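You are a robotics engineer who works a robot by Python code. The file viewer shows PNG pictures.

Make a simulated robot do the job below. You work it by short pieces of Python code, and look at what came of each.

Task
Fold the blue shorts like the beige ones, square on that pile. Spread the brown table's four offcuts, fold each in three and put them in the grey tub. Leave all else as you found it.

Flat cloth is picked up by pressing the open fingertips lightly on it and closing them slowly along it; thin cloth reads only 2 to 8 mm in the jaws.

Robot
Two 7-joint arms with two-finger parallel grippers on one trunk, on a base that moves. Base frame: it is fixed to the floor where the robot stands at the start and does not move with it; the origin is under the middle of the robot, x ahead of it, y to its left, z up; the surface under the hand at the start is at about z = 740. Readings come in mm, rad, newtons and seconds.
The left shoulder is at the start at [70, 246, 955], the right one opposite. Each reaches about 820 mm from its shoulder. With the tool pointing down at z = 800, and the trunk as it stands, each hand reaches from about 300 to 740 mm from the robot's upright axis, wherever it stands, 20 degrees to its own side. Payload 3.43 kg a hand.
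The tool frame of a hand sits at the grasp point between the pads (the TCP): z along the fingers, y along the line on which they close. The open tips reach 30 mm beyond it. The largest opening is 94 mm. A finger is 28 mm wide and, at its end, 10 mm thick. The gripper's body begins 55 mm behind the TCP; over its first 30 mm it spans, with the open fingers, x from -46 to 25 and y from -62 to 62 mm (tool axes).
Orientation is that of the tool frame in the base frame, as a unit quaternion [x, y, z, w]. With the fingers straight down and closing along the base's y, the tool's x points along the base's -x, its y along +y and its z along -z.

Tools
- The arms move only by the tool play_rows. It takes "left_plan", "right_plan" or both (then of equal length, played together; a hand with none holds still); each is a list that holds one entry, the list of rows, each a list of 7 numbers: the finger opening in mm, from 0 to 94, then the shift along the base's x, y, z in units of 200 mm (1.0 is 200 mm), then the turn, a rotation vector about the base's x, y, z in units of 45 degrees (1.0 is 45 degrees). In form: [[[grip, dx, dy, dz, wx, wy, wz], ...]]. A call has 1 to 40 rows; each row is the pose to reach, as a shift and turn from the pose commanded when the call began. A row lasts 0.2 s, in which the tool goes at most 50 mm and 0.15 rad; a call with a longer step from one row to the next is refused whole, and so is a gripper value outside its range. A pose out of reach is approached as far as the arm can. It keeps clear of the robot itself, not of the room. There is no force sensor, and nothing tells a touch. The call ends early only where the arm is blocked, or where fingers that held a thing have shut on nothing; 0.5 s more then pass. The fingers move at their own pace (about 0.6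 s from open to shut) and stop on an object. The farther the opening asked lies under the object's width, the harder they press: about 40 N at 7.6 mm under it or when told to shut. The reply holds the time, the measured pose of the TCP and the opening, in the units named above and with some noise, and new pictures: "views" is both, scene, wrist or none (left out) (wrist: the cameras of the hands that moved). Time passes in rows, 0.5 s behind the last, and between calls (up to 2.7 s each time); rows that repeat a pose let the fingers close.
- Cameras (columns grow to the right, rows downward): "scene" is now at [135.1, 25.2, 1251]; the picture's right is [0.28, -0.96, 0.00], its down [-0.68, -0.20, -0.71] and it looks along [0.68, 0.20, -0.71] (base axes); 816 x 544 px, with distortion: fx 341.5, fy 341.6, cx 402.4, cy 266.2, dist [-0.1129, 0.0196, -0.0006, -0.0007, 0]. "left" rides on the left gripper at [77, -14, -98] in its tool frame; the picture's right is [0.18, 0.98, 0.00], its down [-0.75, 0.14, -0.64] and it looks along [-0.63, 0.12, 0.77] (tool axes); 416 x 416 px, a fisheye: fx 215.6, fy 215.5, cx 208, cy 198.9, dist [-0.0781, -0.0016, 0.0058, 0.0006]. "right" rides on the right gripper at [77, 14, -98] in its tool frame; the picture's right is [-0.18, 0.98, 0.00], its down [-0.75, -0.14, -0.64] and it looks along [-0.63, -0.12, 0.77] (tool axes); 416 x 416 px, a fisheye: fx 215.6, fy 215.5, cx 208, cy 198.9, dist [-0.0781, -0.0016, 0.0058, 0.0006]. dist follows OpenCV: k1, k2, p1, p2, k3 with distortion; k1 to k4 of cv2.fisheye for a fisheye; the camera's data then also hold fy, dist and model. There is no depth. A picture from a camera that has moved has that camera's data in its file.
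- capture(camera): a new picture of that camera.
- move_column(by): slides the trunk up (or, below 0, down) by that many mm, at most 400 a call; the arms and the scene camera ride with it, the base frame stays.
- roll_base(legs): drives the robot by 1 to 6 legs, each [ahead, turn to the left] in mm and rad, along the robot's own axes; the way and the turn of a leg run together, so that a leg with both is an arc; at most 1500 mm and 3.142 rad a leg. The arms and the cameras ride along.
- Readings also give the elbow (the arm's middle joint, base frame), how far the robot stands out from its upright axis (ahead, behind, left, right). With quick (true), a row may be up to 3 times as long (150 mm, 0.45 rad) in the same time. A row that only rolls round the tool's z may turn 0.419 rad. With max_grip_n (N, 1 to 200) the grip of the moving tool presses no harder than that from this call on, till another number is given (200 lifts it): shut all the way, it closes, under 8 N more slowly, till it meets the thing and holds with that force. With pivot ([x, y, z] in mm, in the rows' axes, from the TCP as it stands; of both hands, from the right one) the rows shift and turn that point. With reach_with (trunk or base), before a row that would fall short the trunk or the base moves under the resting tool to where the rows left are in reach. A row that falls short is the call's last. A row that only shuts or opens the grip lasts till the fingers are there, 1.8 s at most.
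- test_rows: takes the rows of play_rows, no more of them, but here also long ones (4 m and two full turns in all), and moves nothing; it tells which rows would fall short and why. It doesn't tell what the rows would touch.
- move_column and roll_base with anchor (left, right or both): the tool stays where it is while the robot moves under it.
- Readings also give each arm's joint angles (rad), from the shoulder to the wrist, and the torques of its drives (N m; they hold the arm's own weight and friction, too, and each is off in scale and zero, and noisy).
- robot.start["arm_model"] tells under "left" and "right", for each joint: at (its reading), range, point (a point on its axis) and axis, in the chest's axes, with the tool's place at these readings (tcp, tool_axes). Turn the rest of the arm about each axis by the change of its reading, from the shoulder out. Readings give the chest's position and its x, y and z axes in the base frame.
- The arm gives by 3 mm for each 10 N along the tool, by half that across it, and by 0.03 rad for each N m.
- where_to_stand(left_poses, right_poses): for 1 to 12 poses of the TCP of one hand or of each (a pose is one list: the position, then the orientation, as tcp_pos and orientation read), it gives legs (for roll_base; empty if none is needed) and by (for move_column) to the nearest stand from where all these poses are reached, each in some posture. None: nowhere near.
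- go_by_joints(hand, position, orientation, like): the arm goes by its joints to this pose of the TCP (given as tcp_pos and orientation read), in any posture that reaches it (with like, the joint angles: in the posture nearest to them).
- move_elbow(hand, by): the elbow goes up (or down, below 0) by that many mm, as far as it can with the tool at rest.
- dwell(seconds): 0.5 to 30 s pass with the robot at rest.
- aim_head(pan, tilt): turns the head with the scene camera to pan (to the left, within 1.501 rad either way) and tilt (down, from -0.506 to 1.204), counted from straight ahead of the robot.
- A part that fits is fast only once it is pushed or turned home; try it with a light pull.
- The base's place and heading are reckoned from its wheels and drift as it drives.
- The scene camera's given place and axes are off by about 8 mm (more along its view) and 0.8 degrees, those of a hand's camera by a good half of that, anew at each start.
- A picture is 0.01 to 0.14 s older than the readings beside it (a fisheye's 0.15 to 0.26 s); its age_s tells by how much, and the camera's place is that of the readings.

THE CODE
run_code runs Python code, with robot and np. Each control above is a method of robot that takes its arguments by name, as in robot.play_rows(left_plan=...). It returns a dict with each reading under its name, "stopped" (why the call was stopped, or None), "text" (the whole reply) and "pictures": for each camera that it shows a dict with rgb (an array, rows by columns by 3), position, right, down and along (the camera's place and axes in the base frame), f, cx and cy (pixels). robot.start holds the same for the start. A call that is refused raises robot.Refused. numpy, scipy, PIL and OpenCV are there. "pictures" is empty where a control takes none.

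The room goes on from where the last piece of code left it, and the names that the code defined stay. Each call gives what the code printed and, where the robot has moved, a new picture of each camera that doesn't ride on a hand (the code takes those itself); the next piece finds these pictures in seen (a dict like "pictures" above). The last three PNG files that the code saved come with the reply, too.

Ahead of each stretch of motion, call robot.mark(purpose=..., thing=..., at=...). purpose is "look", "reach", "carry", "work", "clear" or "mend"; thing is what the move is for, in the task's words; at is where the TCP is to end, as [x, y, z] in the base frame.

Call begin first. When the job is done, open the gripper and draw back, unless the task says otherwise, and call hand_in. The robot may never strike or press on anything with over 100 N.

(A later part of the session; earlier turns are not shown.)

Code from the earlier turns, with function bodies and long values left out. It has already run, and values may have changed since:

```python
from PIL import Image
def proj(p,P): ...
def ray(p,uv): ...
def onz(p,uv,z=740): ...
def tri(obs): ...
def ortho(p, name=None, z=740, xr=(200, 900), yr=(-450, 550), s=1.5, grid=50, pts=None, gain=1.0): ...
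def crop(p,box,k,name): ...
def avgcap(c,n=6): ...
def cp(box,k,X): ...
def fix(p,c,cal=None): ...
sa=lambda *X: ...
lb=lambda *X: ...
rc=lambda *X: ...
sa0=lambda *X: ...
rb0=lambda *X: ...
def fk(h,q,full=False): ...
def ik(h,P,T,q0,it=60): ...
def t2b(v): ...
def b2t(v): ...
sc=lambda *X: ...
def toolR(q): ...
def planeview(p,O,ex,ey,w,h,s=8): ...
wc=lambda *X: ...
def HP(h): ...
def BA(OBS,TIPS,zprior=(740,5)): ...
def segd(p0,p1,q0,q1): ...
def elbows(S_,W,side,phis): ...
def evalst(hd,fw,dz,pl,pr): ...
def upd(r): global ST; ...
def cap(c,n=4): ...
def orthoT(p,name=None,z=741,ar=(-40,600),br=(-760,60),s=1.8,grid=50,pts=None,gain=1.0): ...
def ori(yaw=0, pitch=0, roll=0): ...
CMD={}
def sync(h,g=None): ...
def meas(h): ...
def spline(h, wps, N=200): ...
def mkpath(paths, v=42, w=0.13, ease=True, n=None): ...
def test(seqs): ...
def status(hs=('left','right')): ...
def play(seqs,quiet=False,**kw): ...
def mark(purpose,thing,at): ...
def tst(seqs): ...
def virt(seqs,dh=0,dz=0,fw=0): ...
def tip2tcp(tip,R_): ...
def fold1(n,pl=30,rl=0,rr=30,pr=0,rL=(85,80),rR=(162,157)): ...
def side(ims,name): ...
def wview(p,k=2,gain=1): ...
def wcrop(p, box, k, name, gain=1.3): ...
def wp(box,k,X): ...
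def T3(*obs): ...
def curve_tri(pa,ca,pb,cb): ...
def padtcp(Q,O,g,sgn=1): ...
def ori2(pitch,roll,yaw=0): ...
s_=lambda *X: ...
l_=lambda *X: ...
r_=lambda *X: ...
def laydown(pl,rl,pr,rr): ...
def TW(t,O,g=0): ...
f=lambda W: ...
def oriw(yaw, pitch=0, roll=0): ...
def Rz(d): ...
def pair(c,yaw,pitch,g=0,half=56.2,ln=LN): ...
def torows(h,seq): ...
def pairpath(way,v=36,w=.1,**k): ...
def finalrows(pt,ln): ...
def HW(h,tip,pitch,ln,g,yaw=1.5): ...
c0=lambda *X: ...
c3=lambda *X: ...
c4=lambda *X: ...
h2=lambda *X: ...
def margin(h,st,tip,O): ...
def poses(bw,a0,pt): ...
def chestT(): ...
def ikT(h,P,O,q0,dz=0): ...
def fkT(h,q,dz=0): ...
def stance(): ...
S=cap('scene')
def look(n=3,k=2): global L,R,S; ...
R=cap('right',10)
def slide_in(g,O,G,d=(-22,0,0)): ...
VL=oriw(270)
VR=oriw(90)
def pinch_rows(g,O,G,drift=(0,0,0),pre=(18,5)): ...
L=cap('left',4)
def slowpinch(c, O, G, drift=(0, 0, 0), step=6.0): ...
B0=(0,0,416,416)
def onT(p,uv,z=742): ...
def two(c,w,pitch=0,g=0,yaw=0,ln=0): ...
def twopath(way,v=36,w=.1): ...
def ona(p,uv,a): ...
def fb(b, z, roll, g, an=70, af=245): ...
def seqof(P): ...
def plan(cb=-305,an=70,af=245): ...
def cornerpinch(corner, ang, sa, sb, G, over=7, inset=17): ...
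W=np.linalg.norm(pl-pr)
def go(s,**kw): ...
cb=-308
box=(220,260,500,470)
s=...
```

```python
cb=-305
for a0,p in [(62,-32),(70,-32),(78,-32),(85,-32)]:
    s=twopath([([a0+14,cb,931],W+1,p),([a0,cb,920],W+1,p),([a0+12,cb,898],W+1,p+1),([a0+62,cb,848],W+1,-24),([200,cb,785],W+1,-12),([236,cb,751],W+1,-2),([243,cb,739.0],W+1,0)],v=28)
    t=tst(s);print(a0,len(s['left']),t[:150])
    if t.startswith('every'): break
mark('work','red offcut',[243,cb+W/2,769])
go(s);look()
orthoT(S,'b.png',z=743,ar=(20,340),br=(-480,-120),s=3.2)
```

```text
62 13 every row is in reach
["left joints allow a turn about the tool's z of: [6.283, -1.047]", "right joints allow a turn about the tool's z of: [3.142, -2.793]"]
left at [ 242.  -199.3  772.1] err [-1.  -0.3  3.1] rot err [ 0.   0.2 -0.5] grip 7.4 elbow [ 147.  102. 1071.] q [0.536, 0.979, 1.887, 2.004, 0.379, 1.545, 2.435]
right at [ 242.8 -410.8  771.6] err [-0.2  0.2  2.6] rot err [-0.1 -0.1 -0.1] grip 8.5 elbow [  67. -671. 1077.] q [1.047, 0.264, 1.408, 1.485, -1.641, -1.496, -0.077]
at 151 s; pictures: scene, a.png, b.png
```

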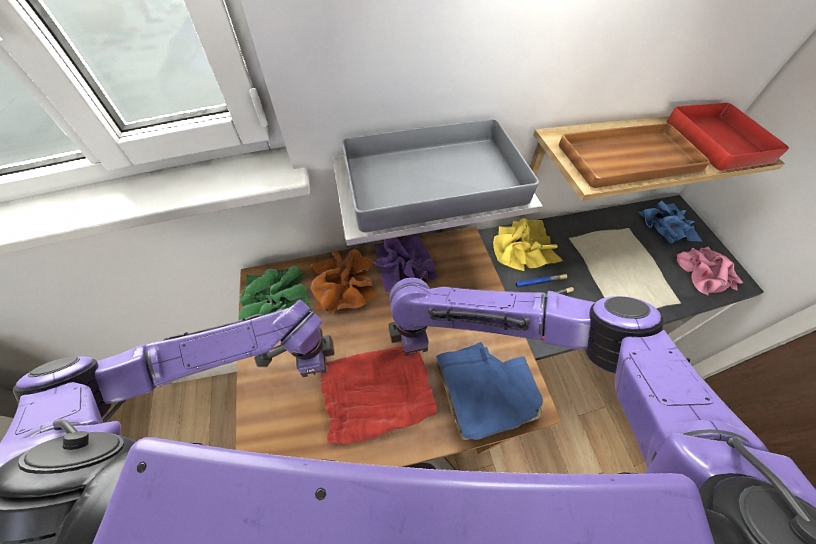

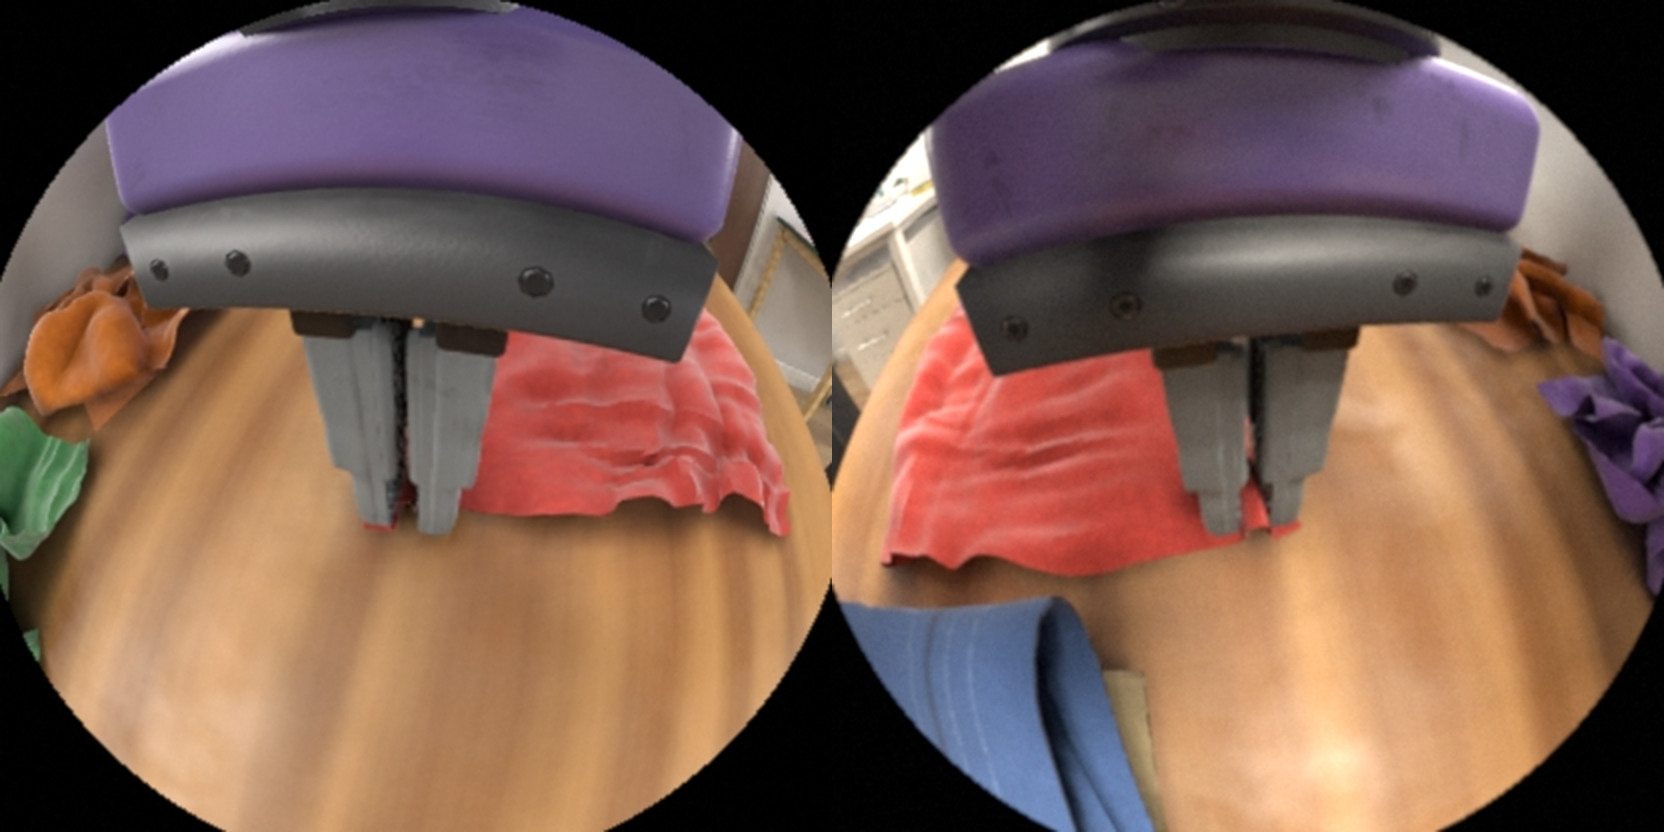

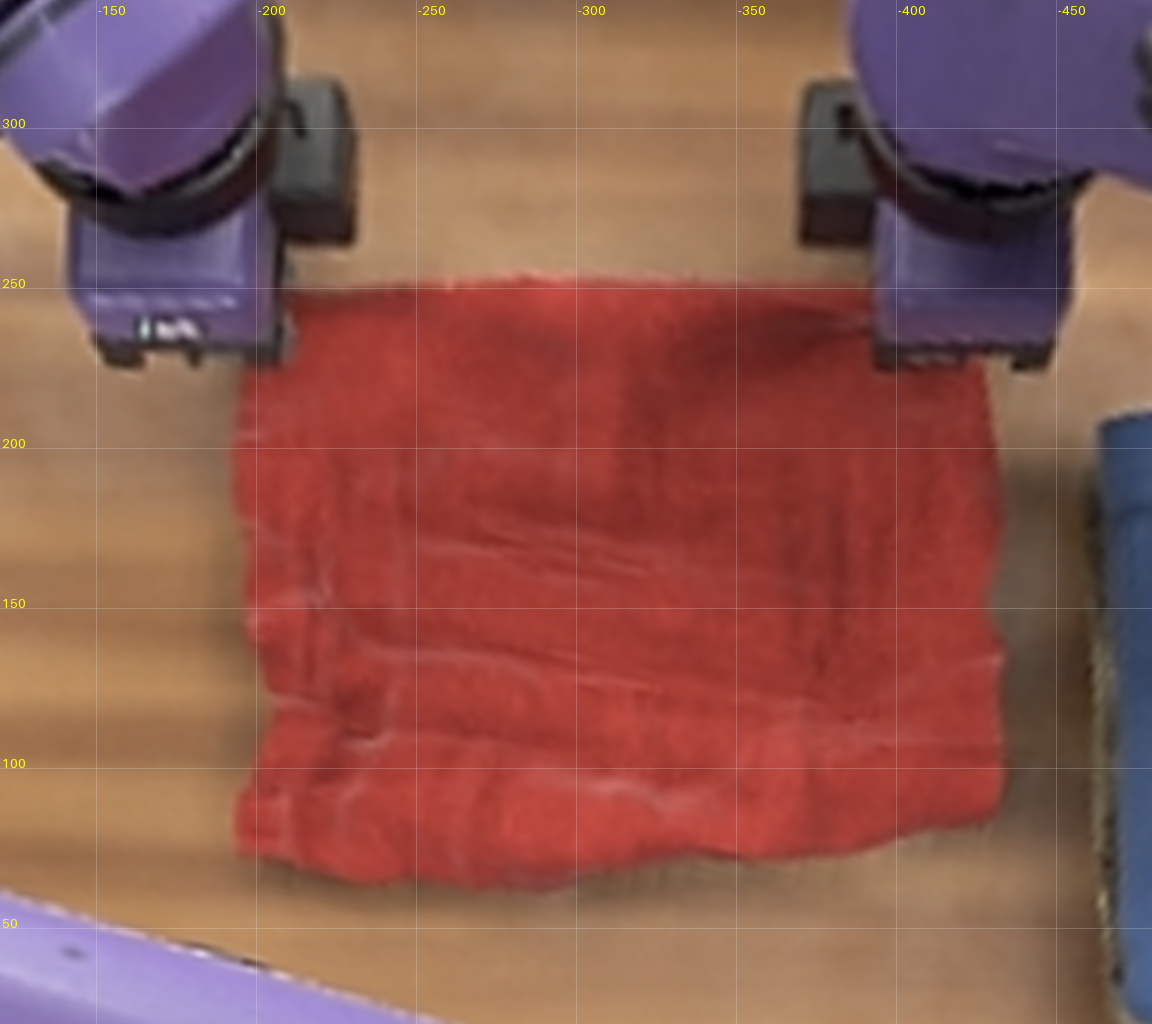

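```python
mark('work','red offcut',[268,cb+W/2,769])
gs=np.linspace(14,56,7)
P=[two([243+(g-8)*.5,cb,739.0],W+1,0,g) for g in gs]+[two([267,cb,739.05],W+1,0,56)]
go(seqof(P));look();Image.open('a.png').save('c.png')
orthoT(S,'b.png',z=743,ar=(20,340),br=(-480,-120),s=3.2)
```

```text
["left joints allow a turn about the tool's z of: [6.283, -1.047]", "right joints allow a turn about the tool's z of: [3.142, -2.793]"]
left at [ 265.5 -199.3  770.9] err [-1.5 -0.2  1.9] rot err [-0.2  0.  -0.1] grip 56.2 elbow [ 153.   97. 1071.] q [0.569, 0.96, 1.897, 1.939, 0.415, 1.538, 2.391]
right at [ 266.3 -411.2  771.3] err [-0.7 -0.3  2.2] rot err [0.1 0.2 0.1] grip 56.6 elbow [  75. -659. 1080.] q [1.061, 0.216, 1.422, 1.381, -1.599, -1.482, -0.152]
at 152 s; pictures: scene, a.png, c.png, b.png
```

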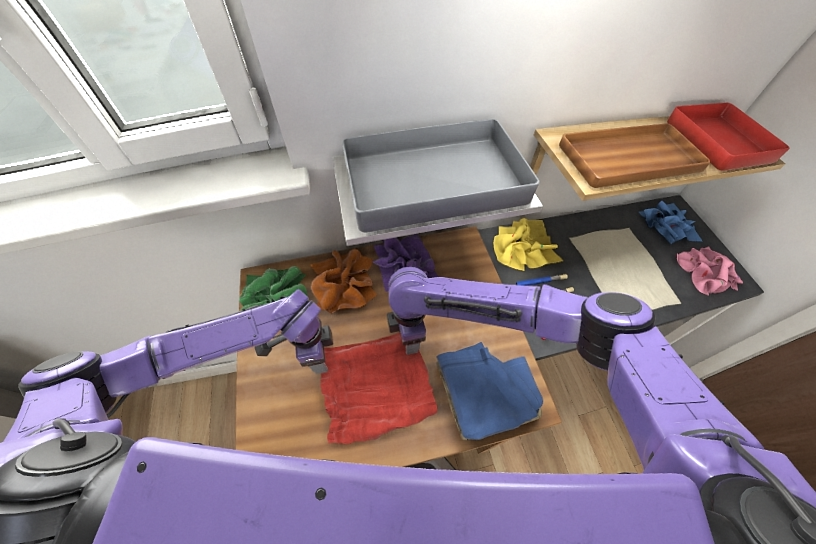

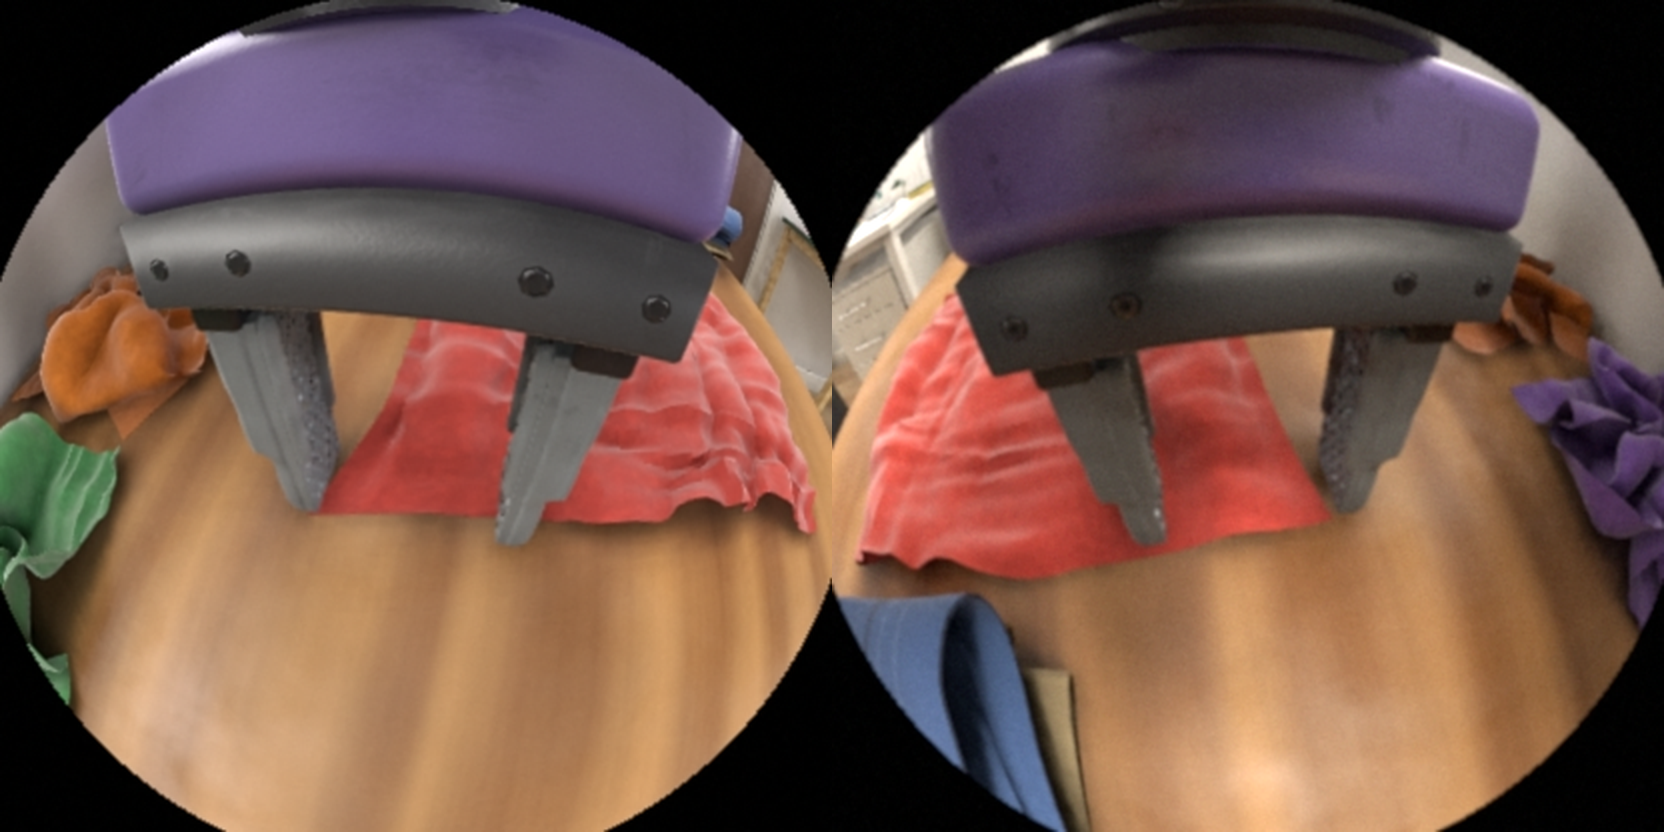

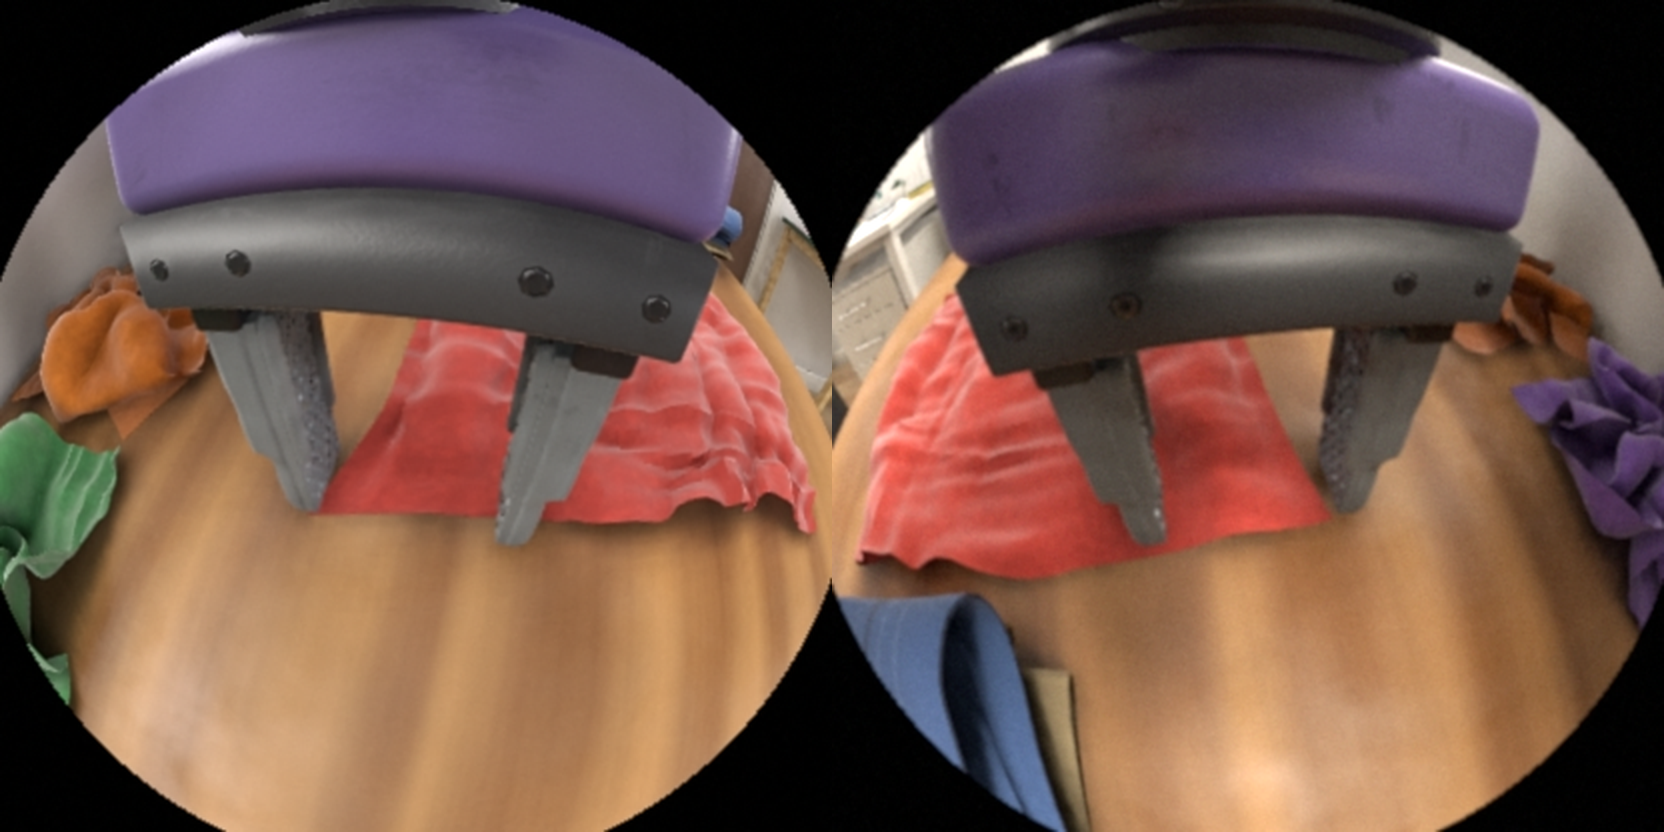

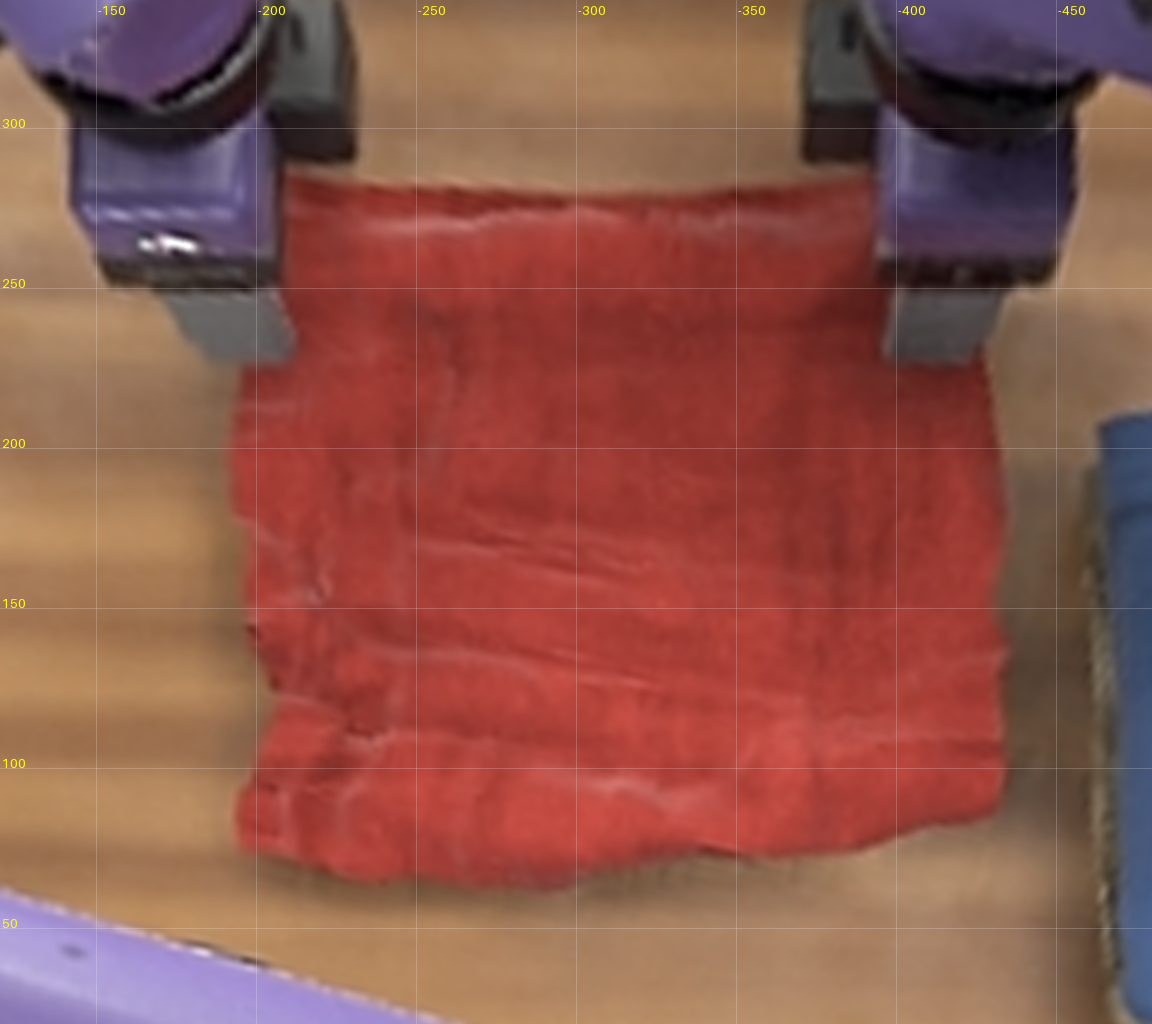

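```python
mark('clear','red offcut',[125,-205,815])
s=twopath([([264,cb,757],W,0,54),([200,cb-3,785],W,0,48),([125,cb-6,785],W,0,44)],v=40)
go(s);look(5)
orthoT(S,'b.png',z=743,ar=(20,340),br=(-480,-120),s=3.2)
side([wcrop(L,(150,150,340,310),5,None,1.2),wcrop(R,(80,150,270,310),5,None,1.2)],'c.png')
```

```text
["left joints allow a turn about the tool's z of: [6.283, -0.873]", "right joints allow a turn about the tool's z of: [2.793, -3.316]"]
left at [ 124.5 -205.6  814.8] err [-0.5 -0.  -0.2] rot err [ 0.2 -0.1 -0.1] grip 43.3 elbow [ 129.  122. 1077.] q [0.469, 1.056, 1.754, 2.389, 0.108, 1.717, 2.686]
right at [ 125.  -416.6  815.3] err [ 0.  -0.1  0.3] rot err [ 0.2 -0.3  0.1] grip 43.7 elbow [  38. -730. 1094.] q [1.093, 0.492, 1.307, 2.032, -1.703, -1.613, 0.288]
at 154 s; pictures: scene, a.png, b.png, c.png
```

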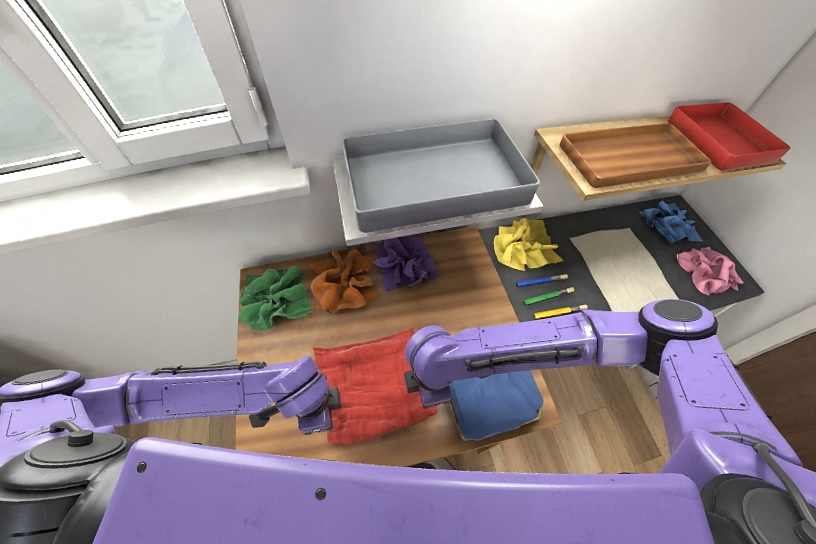

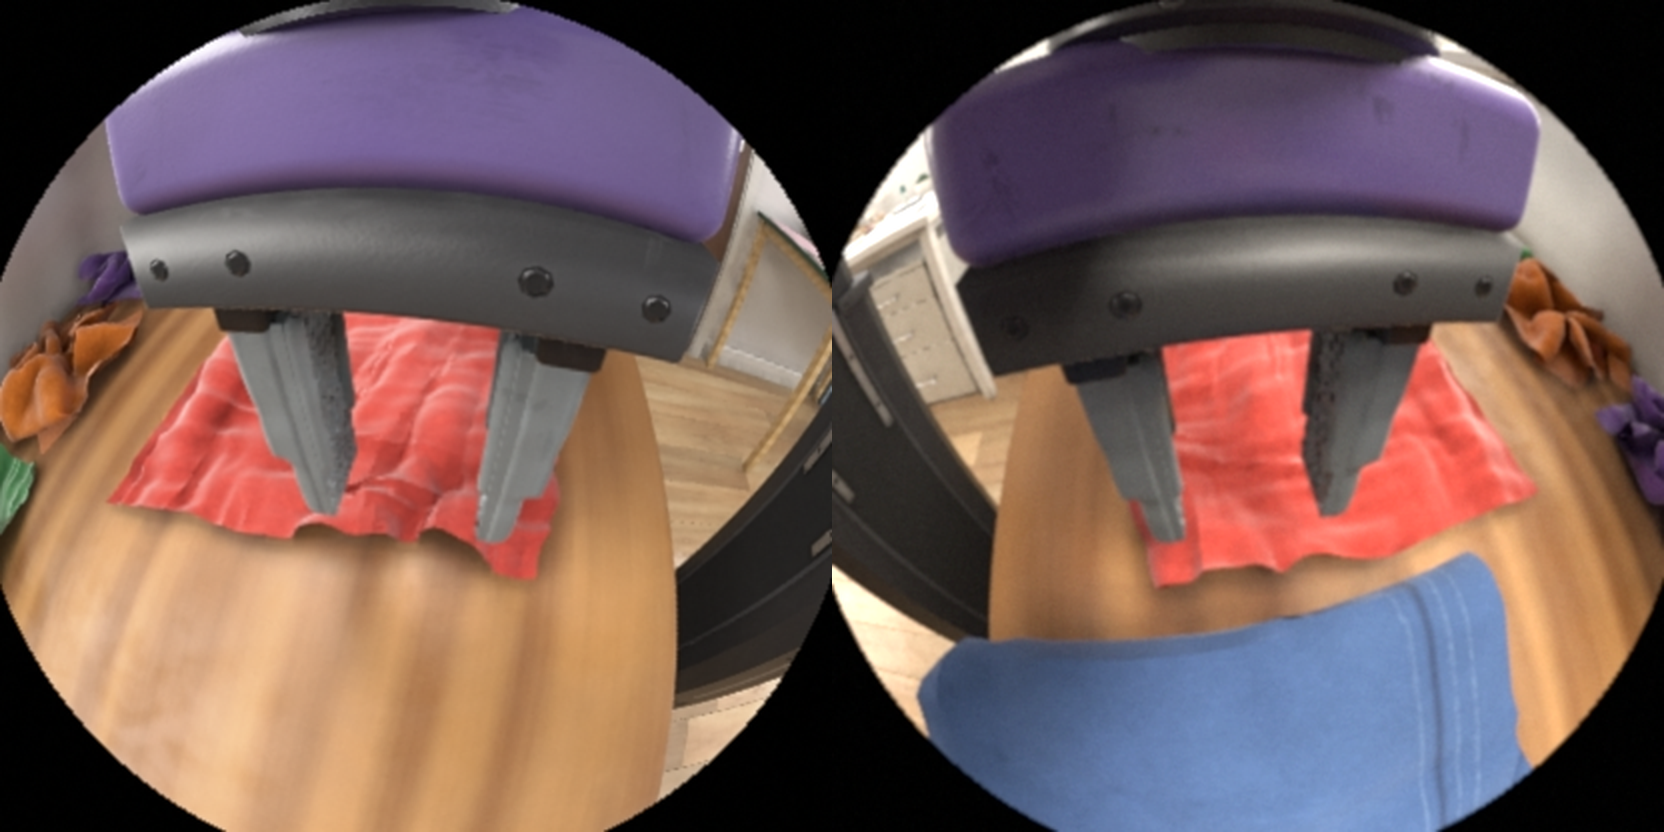

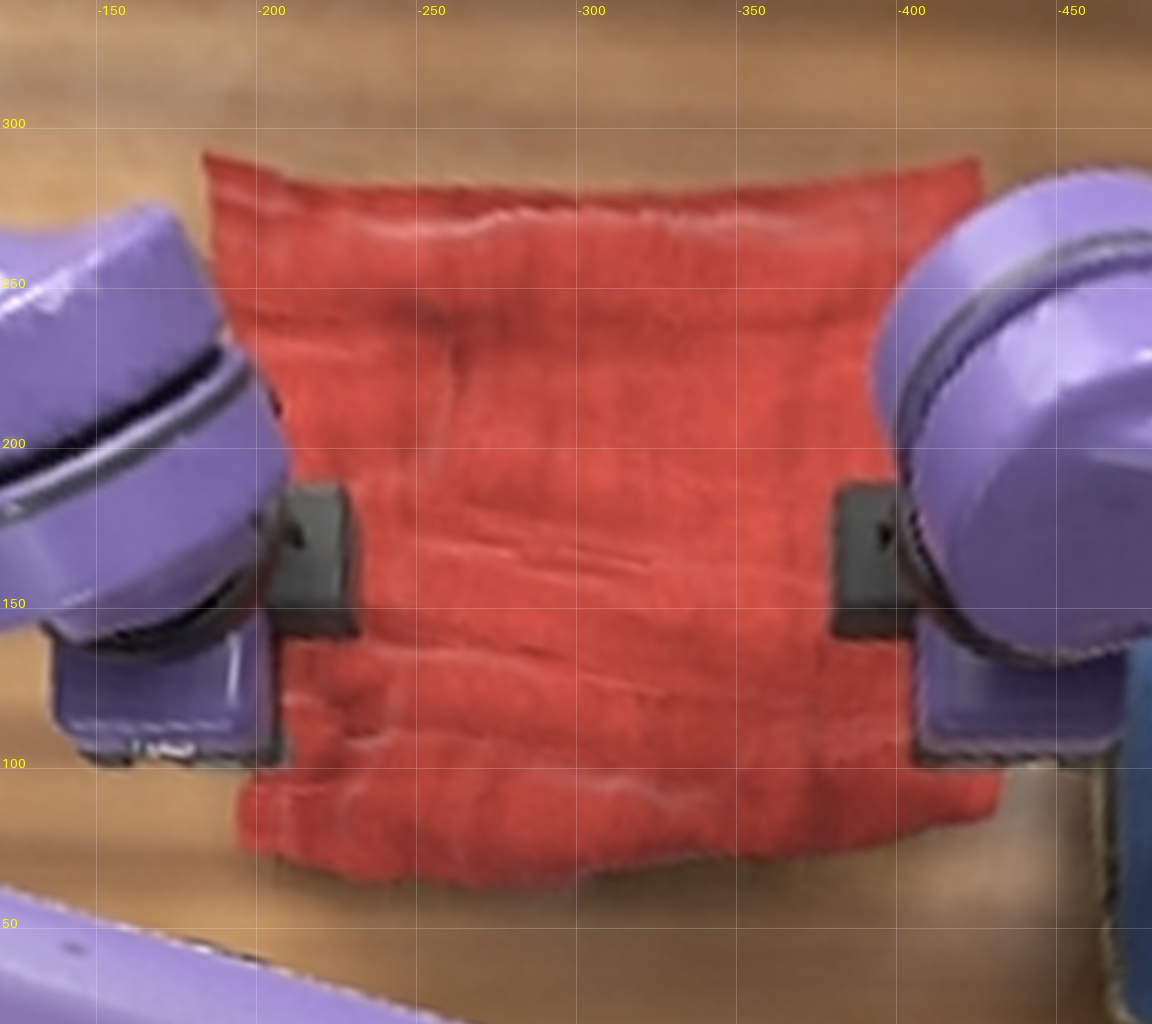

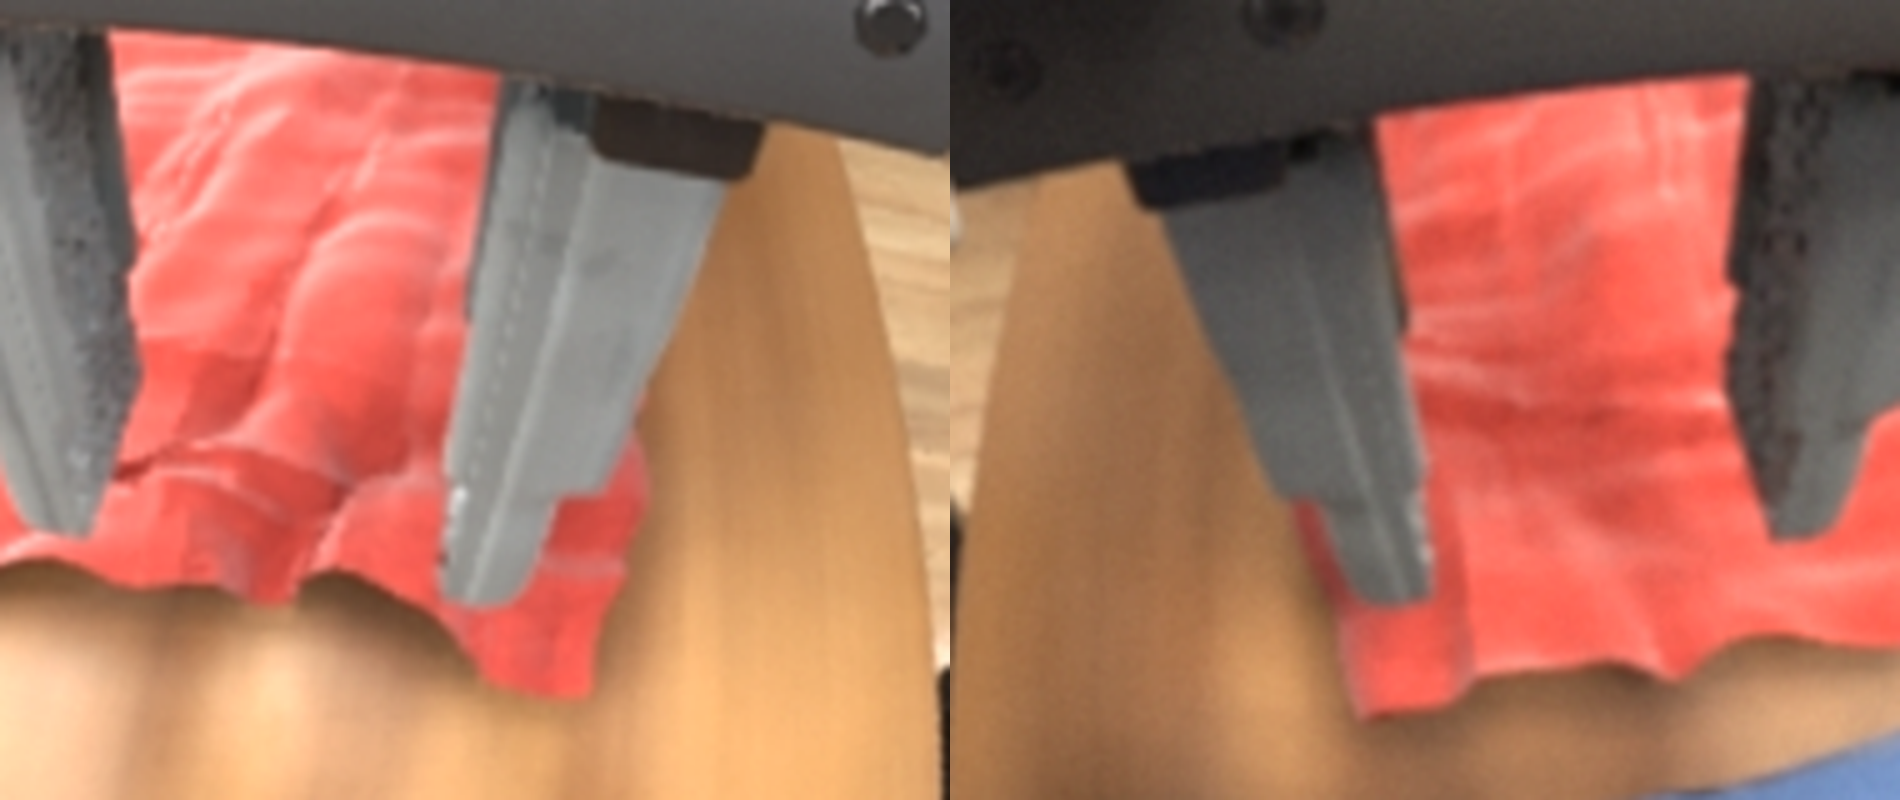

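```python
mark('work','red offcut',[112,-211,769])
def sm(inner_near,G,b,O,z=739.0): return TW([inner_near+G/2,b,z],O,G)
l=[sm(94,56,-209,VL,765),sm(90,68,-211,VL,747),sm(90,68,-211,VL),sm(90,68,-211,VL,739.05)]
r=[sm(101,56,-417,VR,765),sm(100,68,-417,VR,747),sm(100,68,-417,VR),sm(100,68,-417,VR,739.05)]
for d in [6,12,18,24]:
    l.append(sm(90-d,68+d,-211+d*.2,VL));r.append(sm(100-d,68+d,-417-d*.1,VR))
l+=[sm(66,92,-206,VL,742),sm(68,88,-206,VL,765),sm(80,70,-204,VL,785)];r+=[sm(76,92,-419,VR,742),sm(78,88,-419,VR,765),sm(84,70,-420,VR,785)]
go({'left':l,'right':r});look(5)
orthoT(S,'b.png',z=743,ar=(20,340),br=(-480,-120),s=3.2)
```

```text
["left joints allow a turn about the tool's z of: [6.283, -0.873]", "right joints allow a turn about the tool's z of: [2.793, -3.316]"]
left at [ 114.6 -204.2  814.3] err [-0.4 -0.2 -0.7] rot err [ 0.3  0.3 -0.2] grip 69.9 elbow [ 126.  123. 1075.] q [0.44, 1.059, 1.758, 2.407, 0.086, 1.726, 2.69]
right at [ 119.1 -420.7  814.8] err [ 0.1 -0.7 -0.2] rot err [ 0.3  0.2 -0.1] grip 69.9 elbow [  34. -734. 1094.] q [1.091, 0.511, 1.302, 2.053, -1.705, -1.611, 0.288]
at 157 s; pictures: scene, a.png, b.png
```

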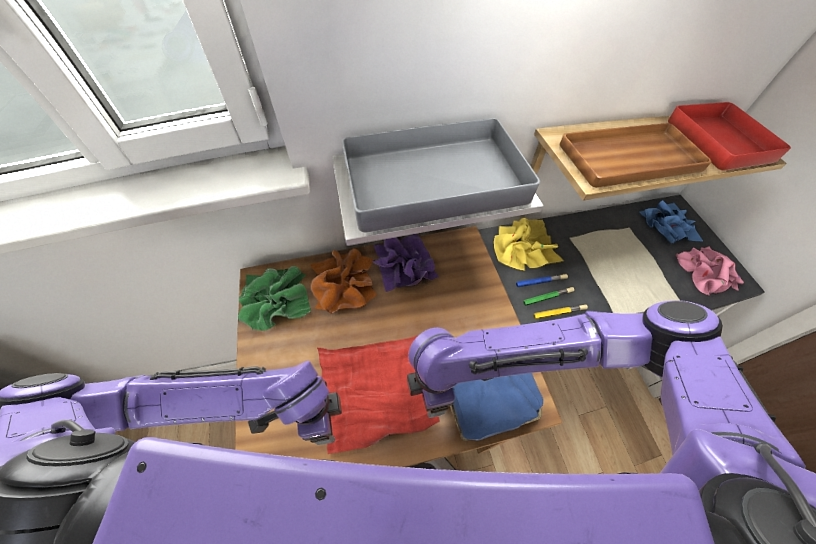

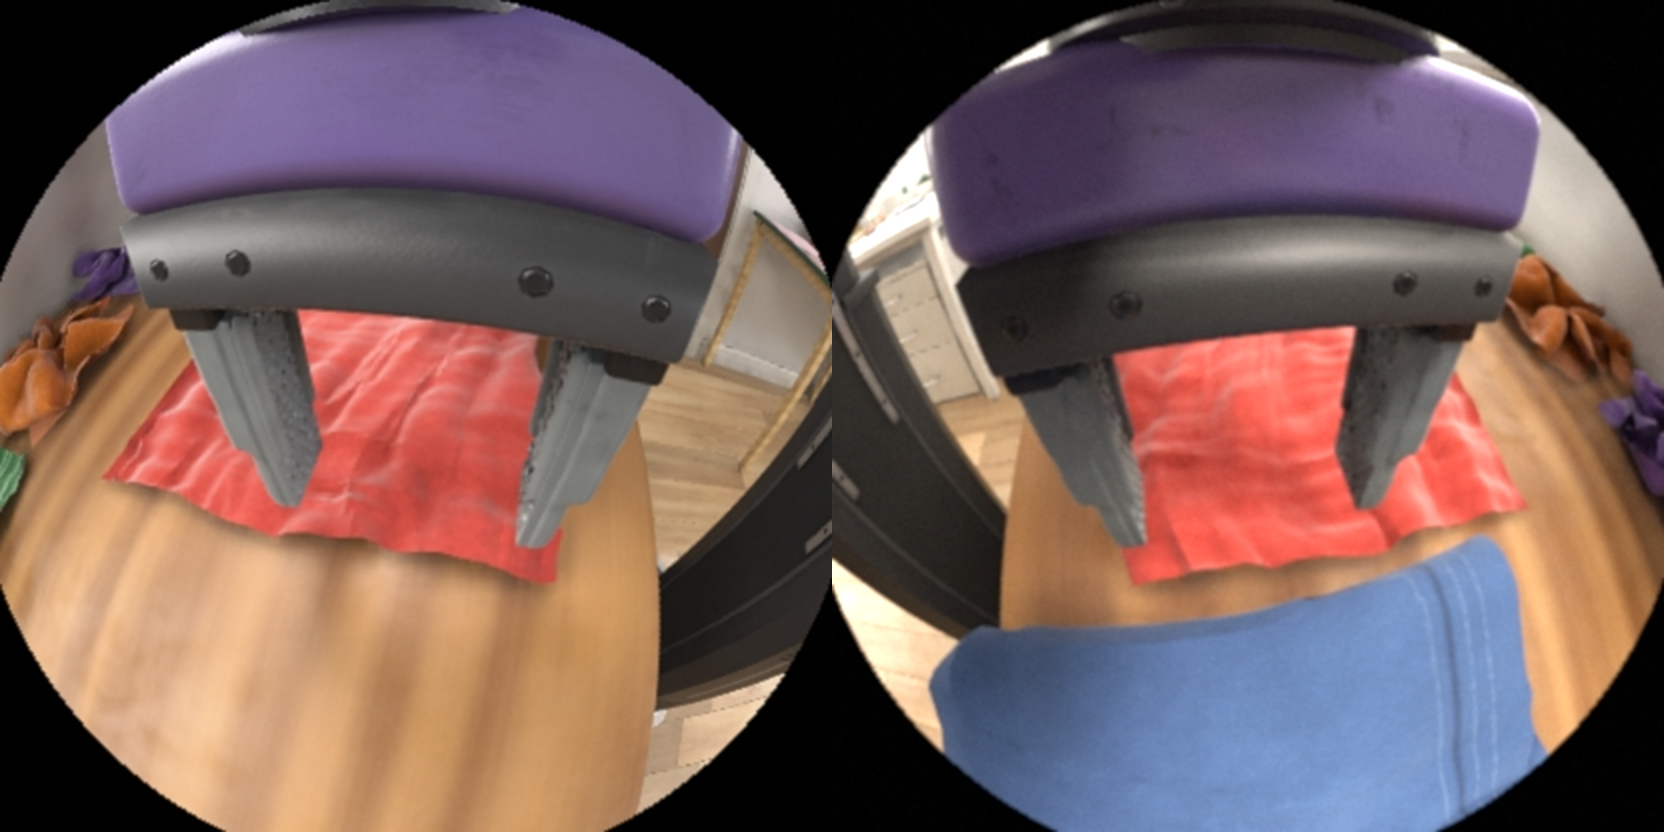

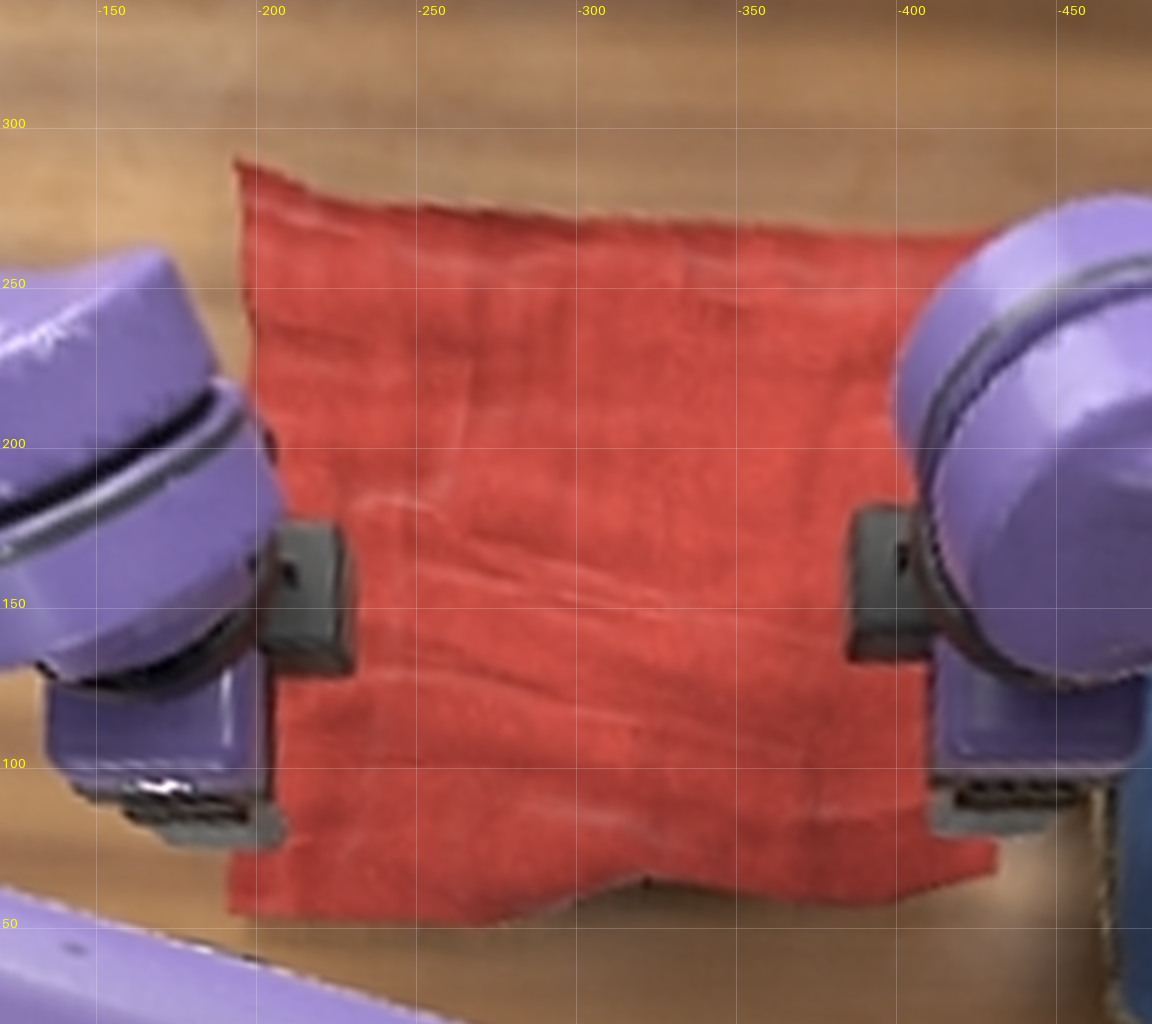

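```python
look(10)
side([wcrop(R,(130,230,220,310),10,None,1.2),wcrop(L,(230,150,310,230),10,None,1.2)],'a.png')
crop(S,(320,395,450,460),12,'b.png')
i2=orthoT(R,'c.png',z=743,ar=(30,300),br=(-470,-250),s=4.5,grid=20,gain=1.1)
```

```text
at 157 s; pictures: a.png, b.png, c.png
```

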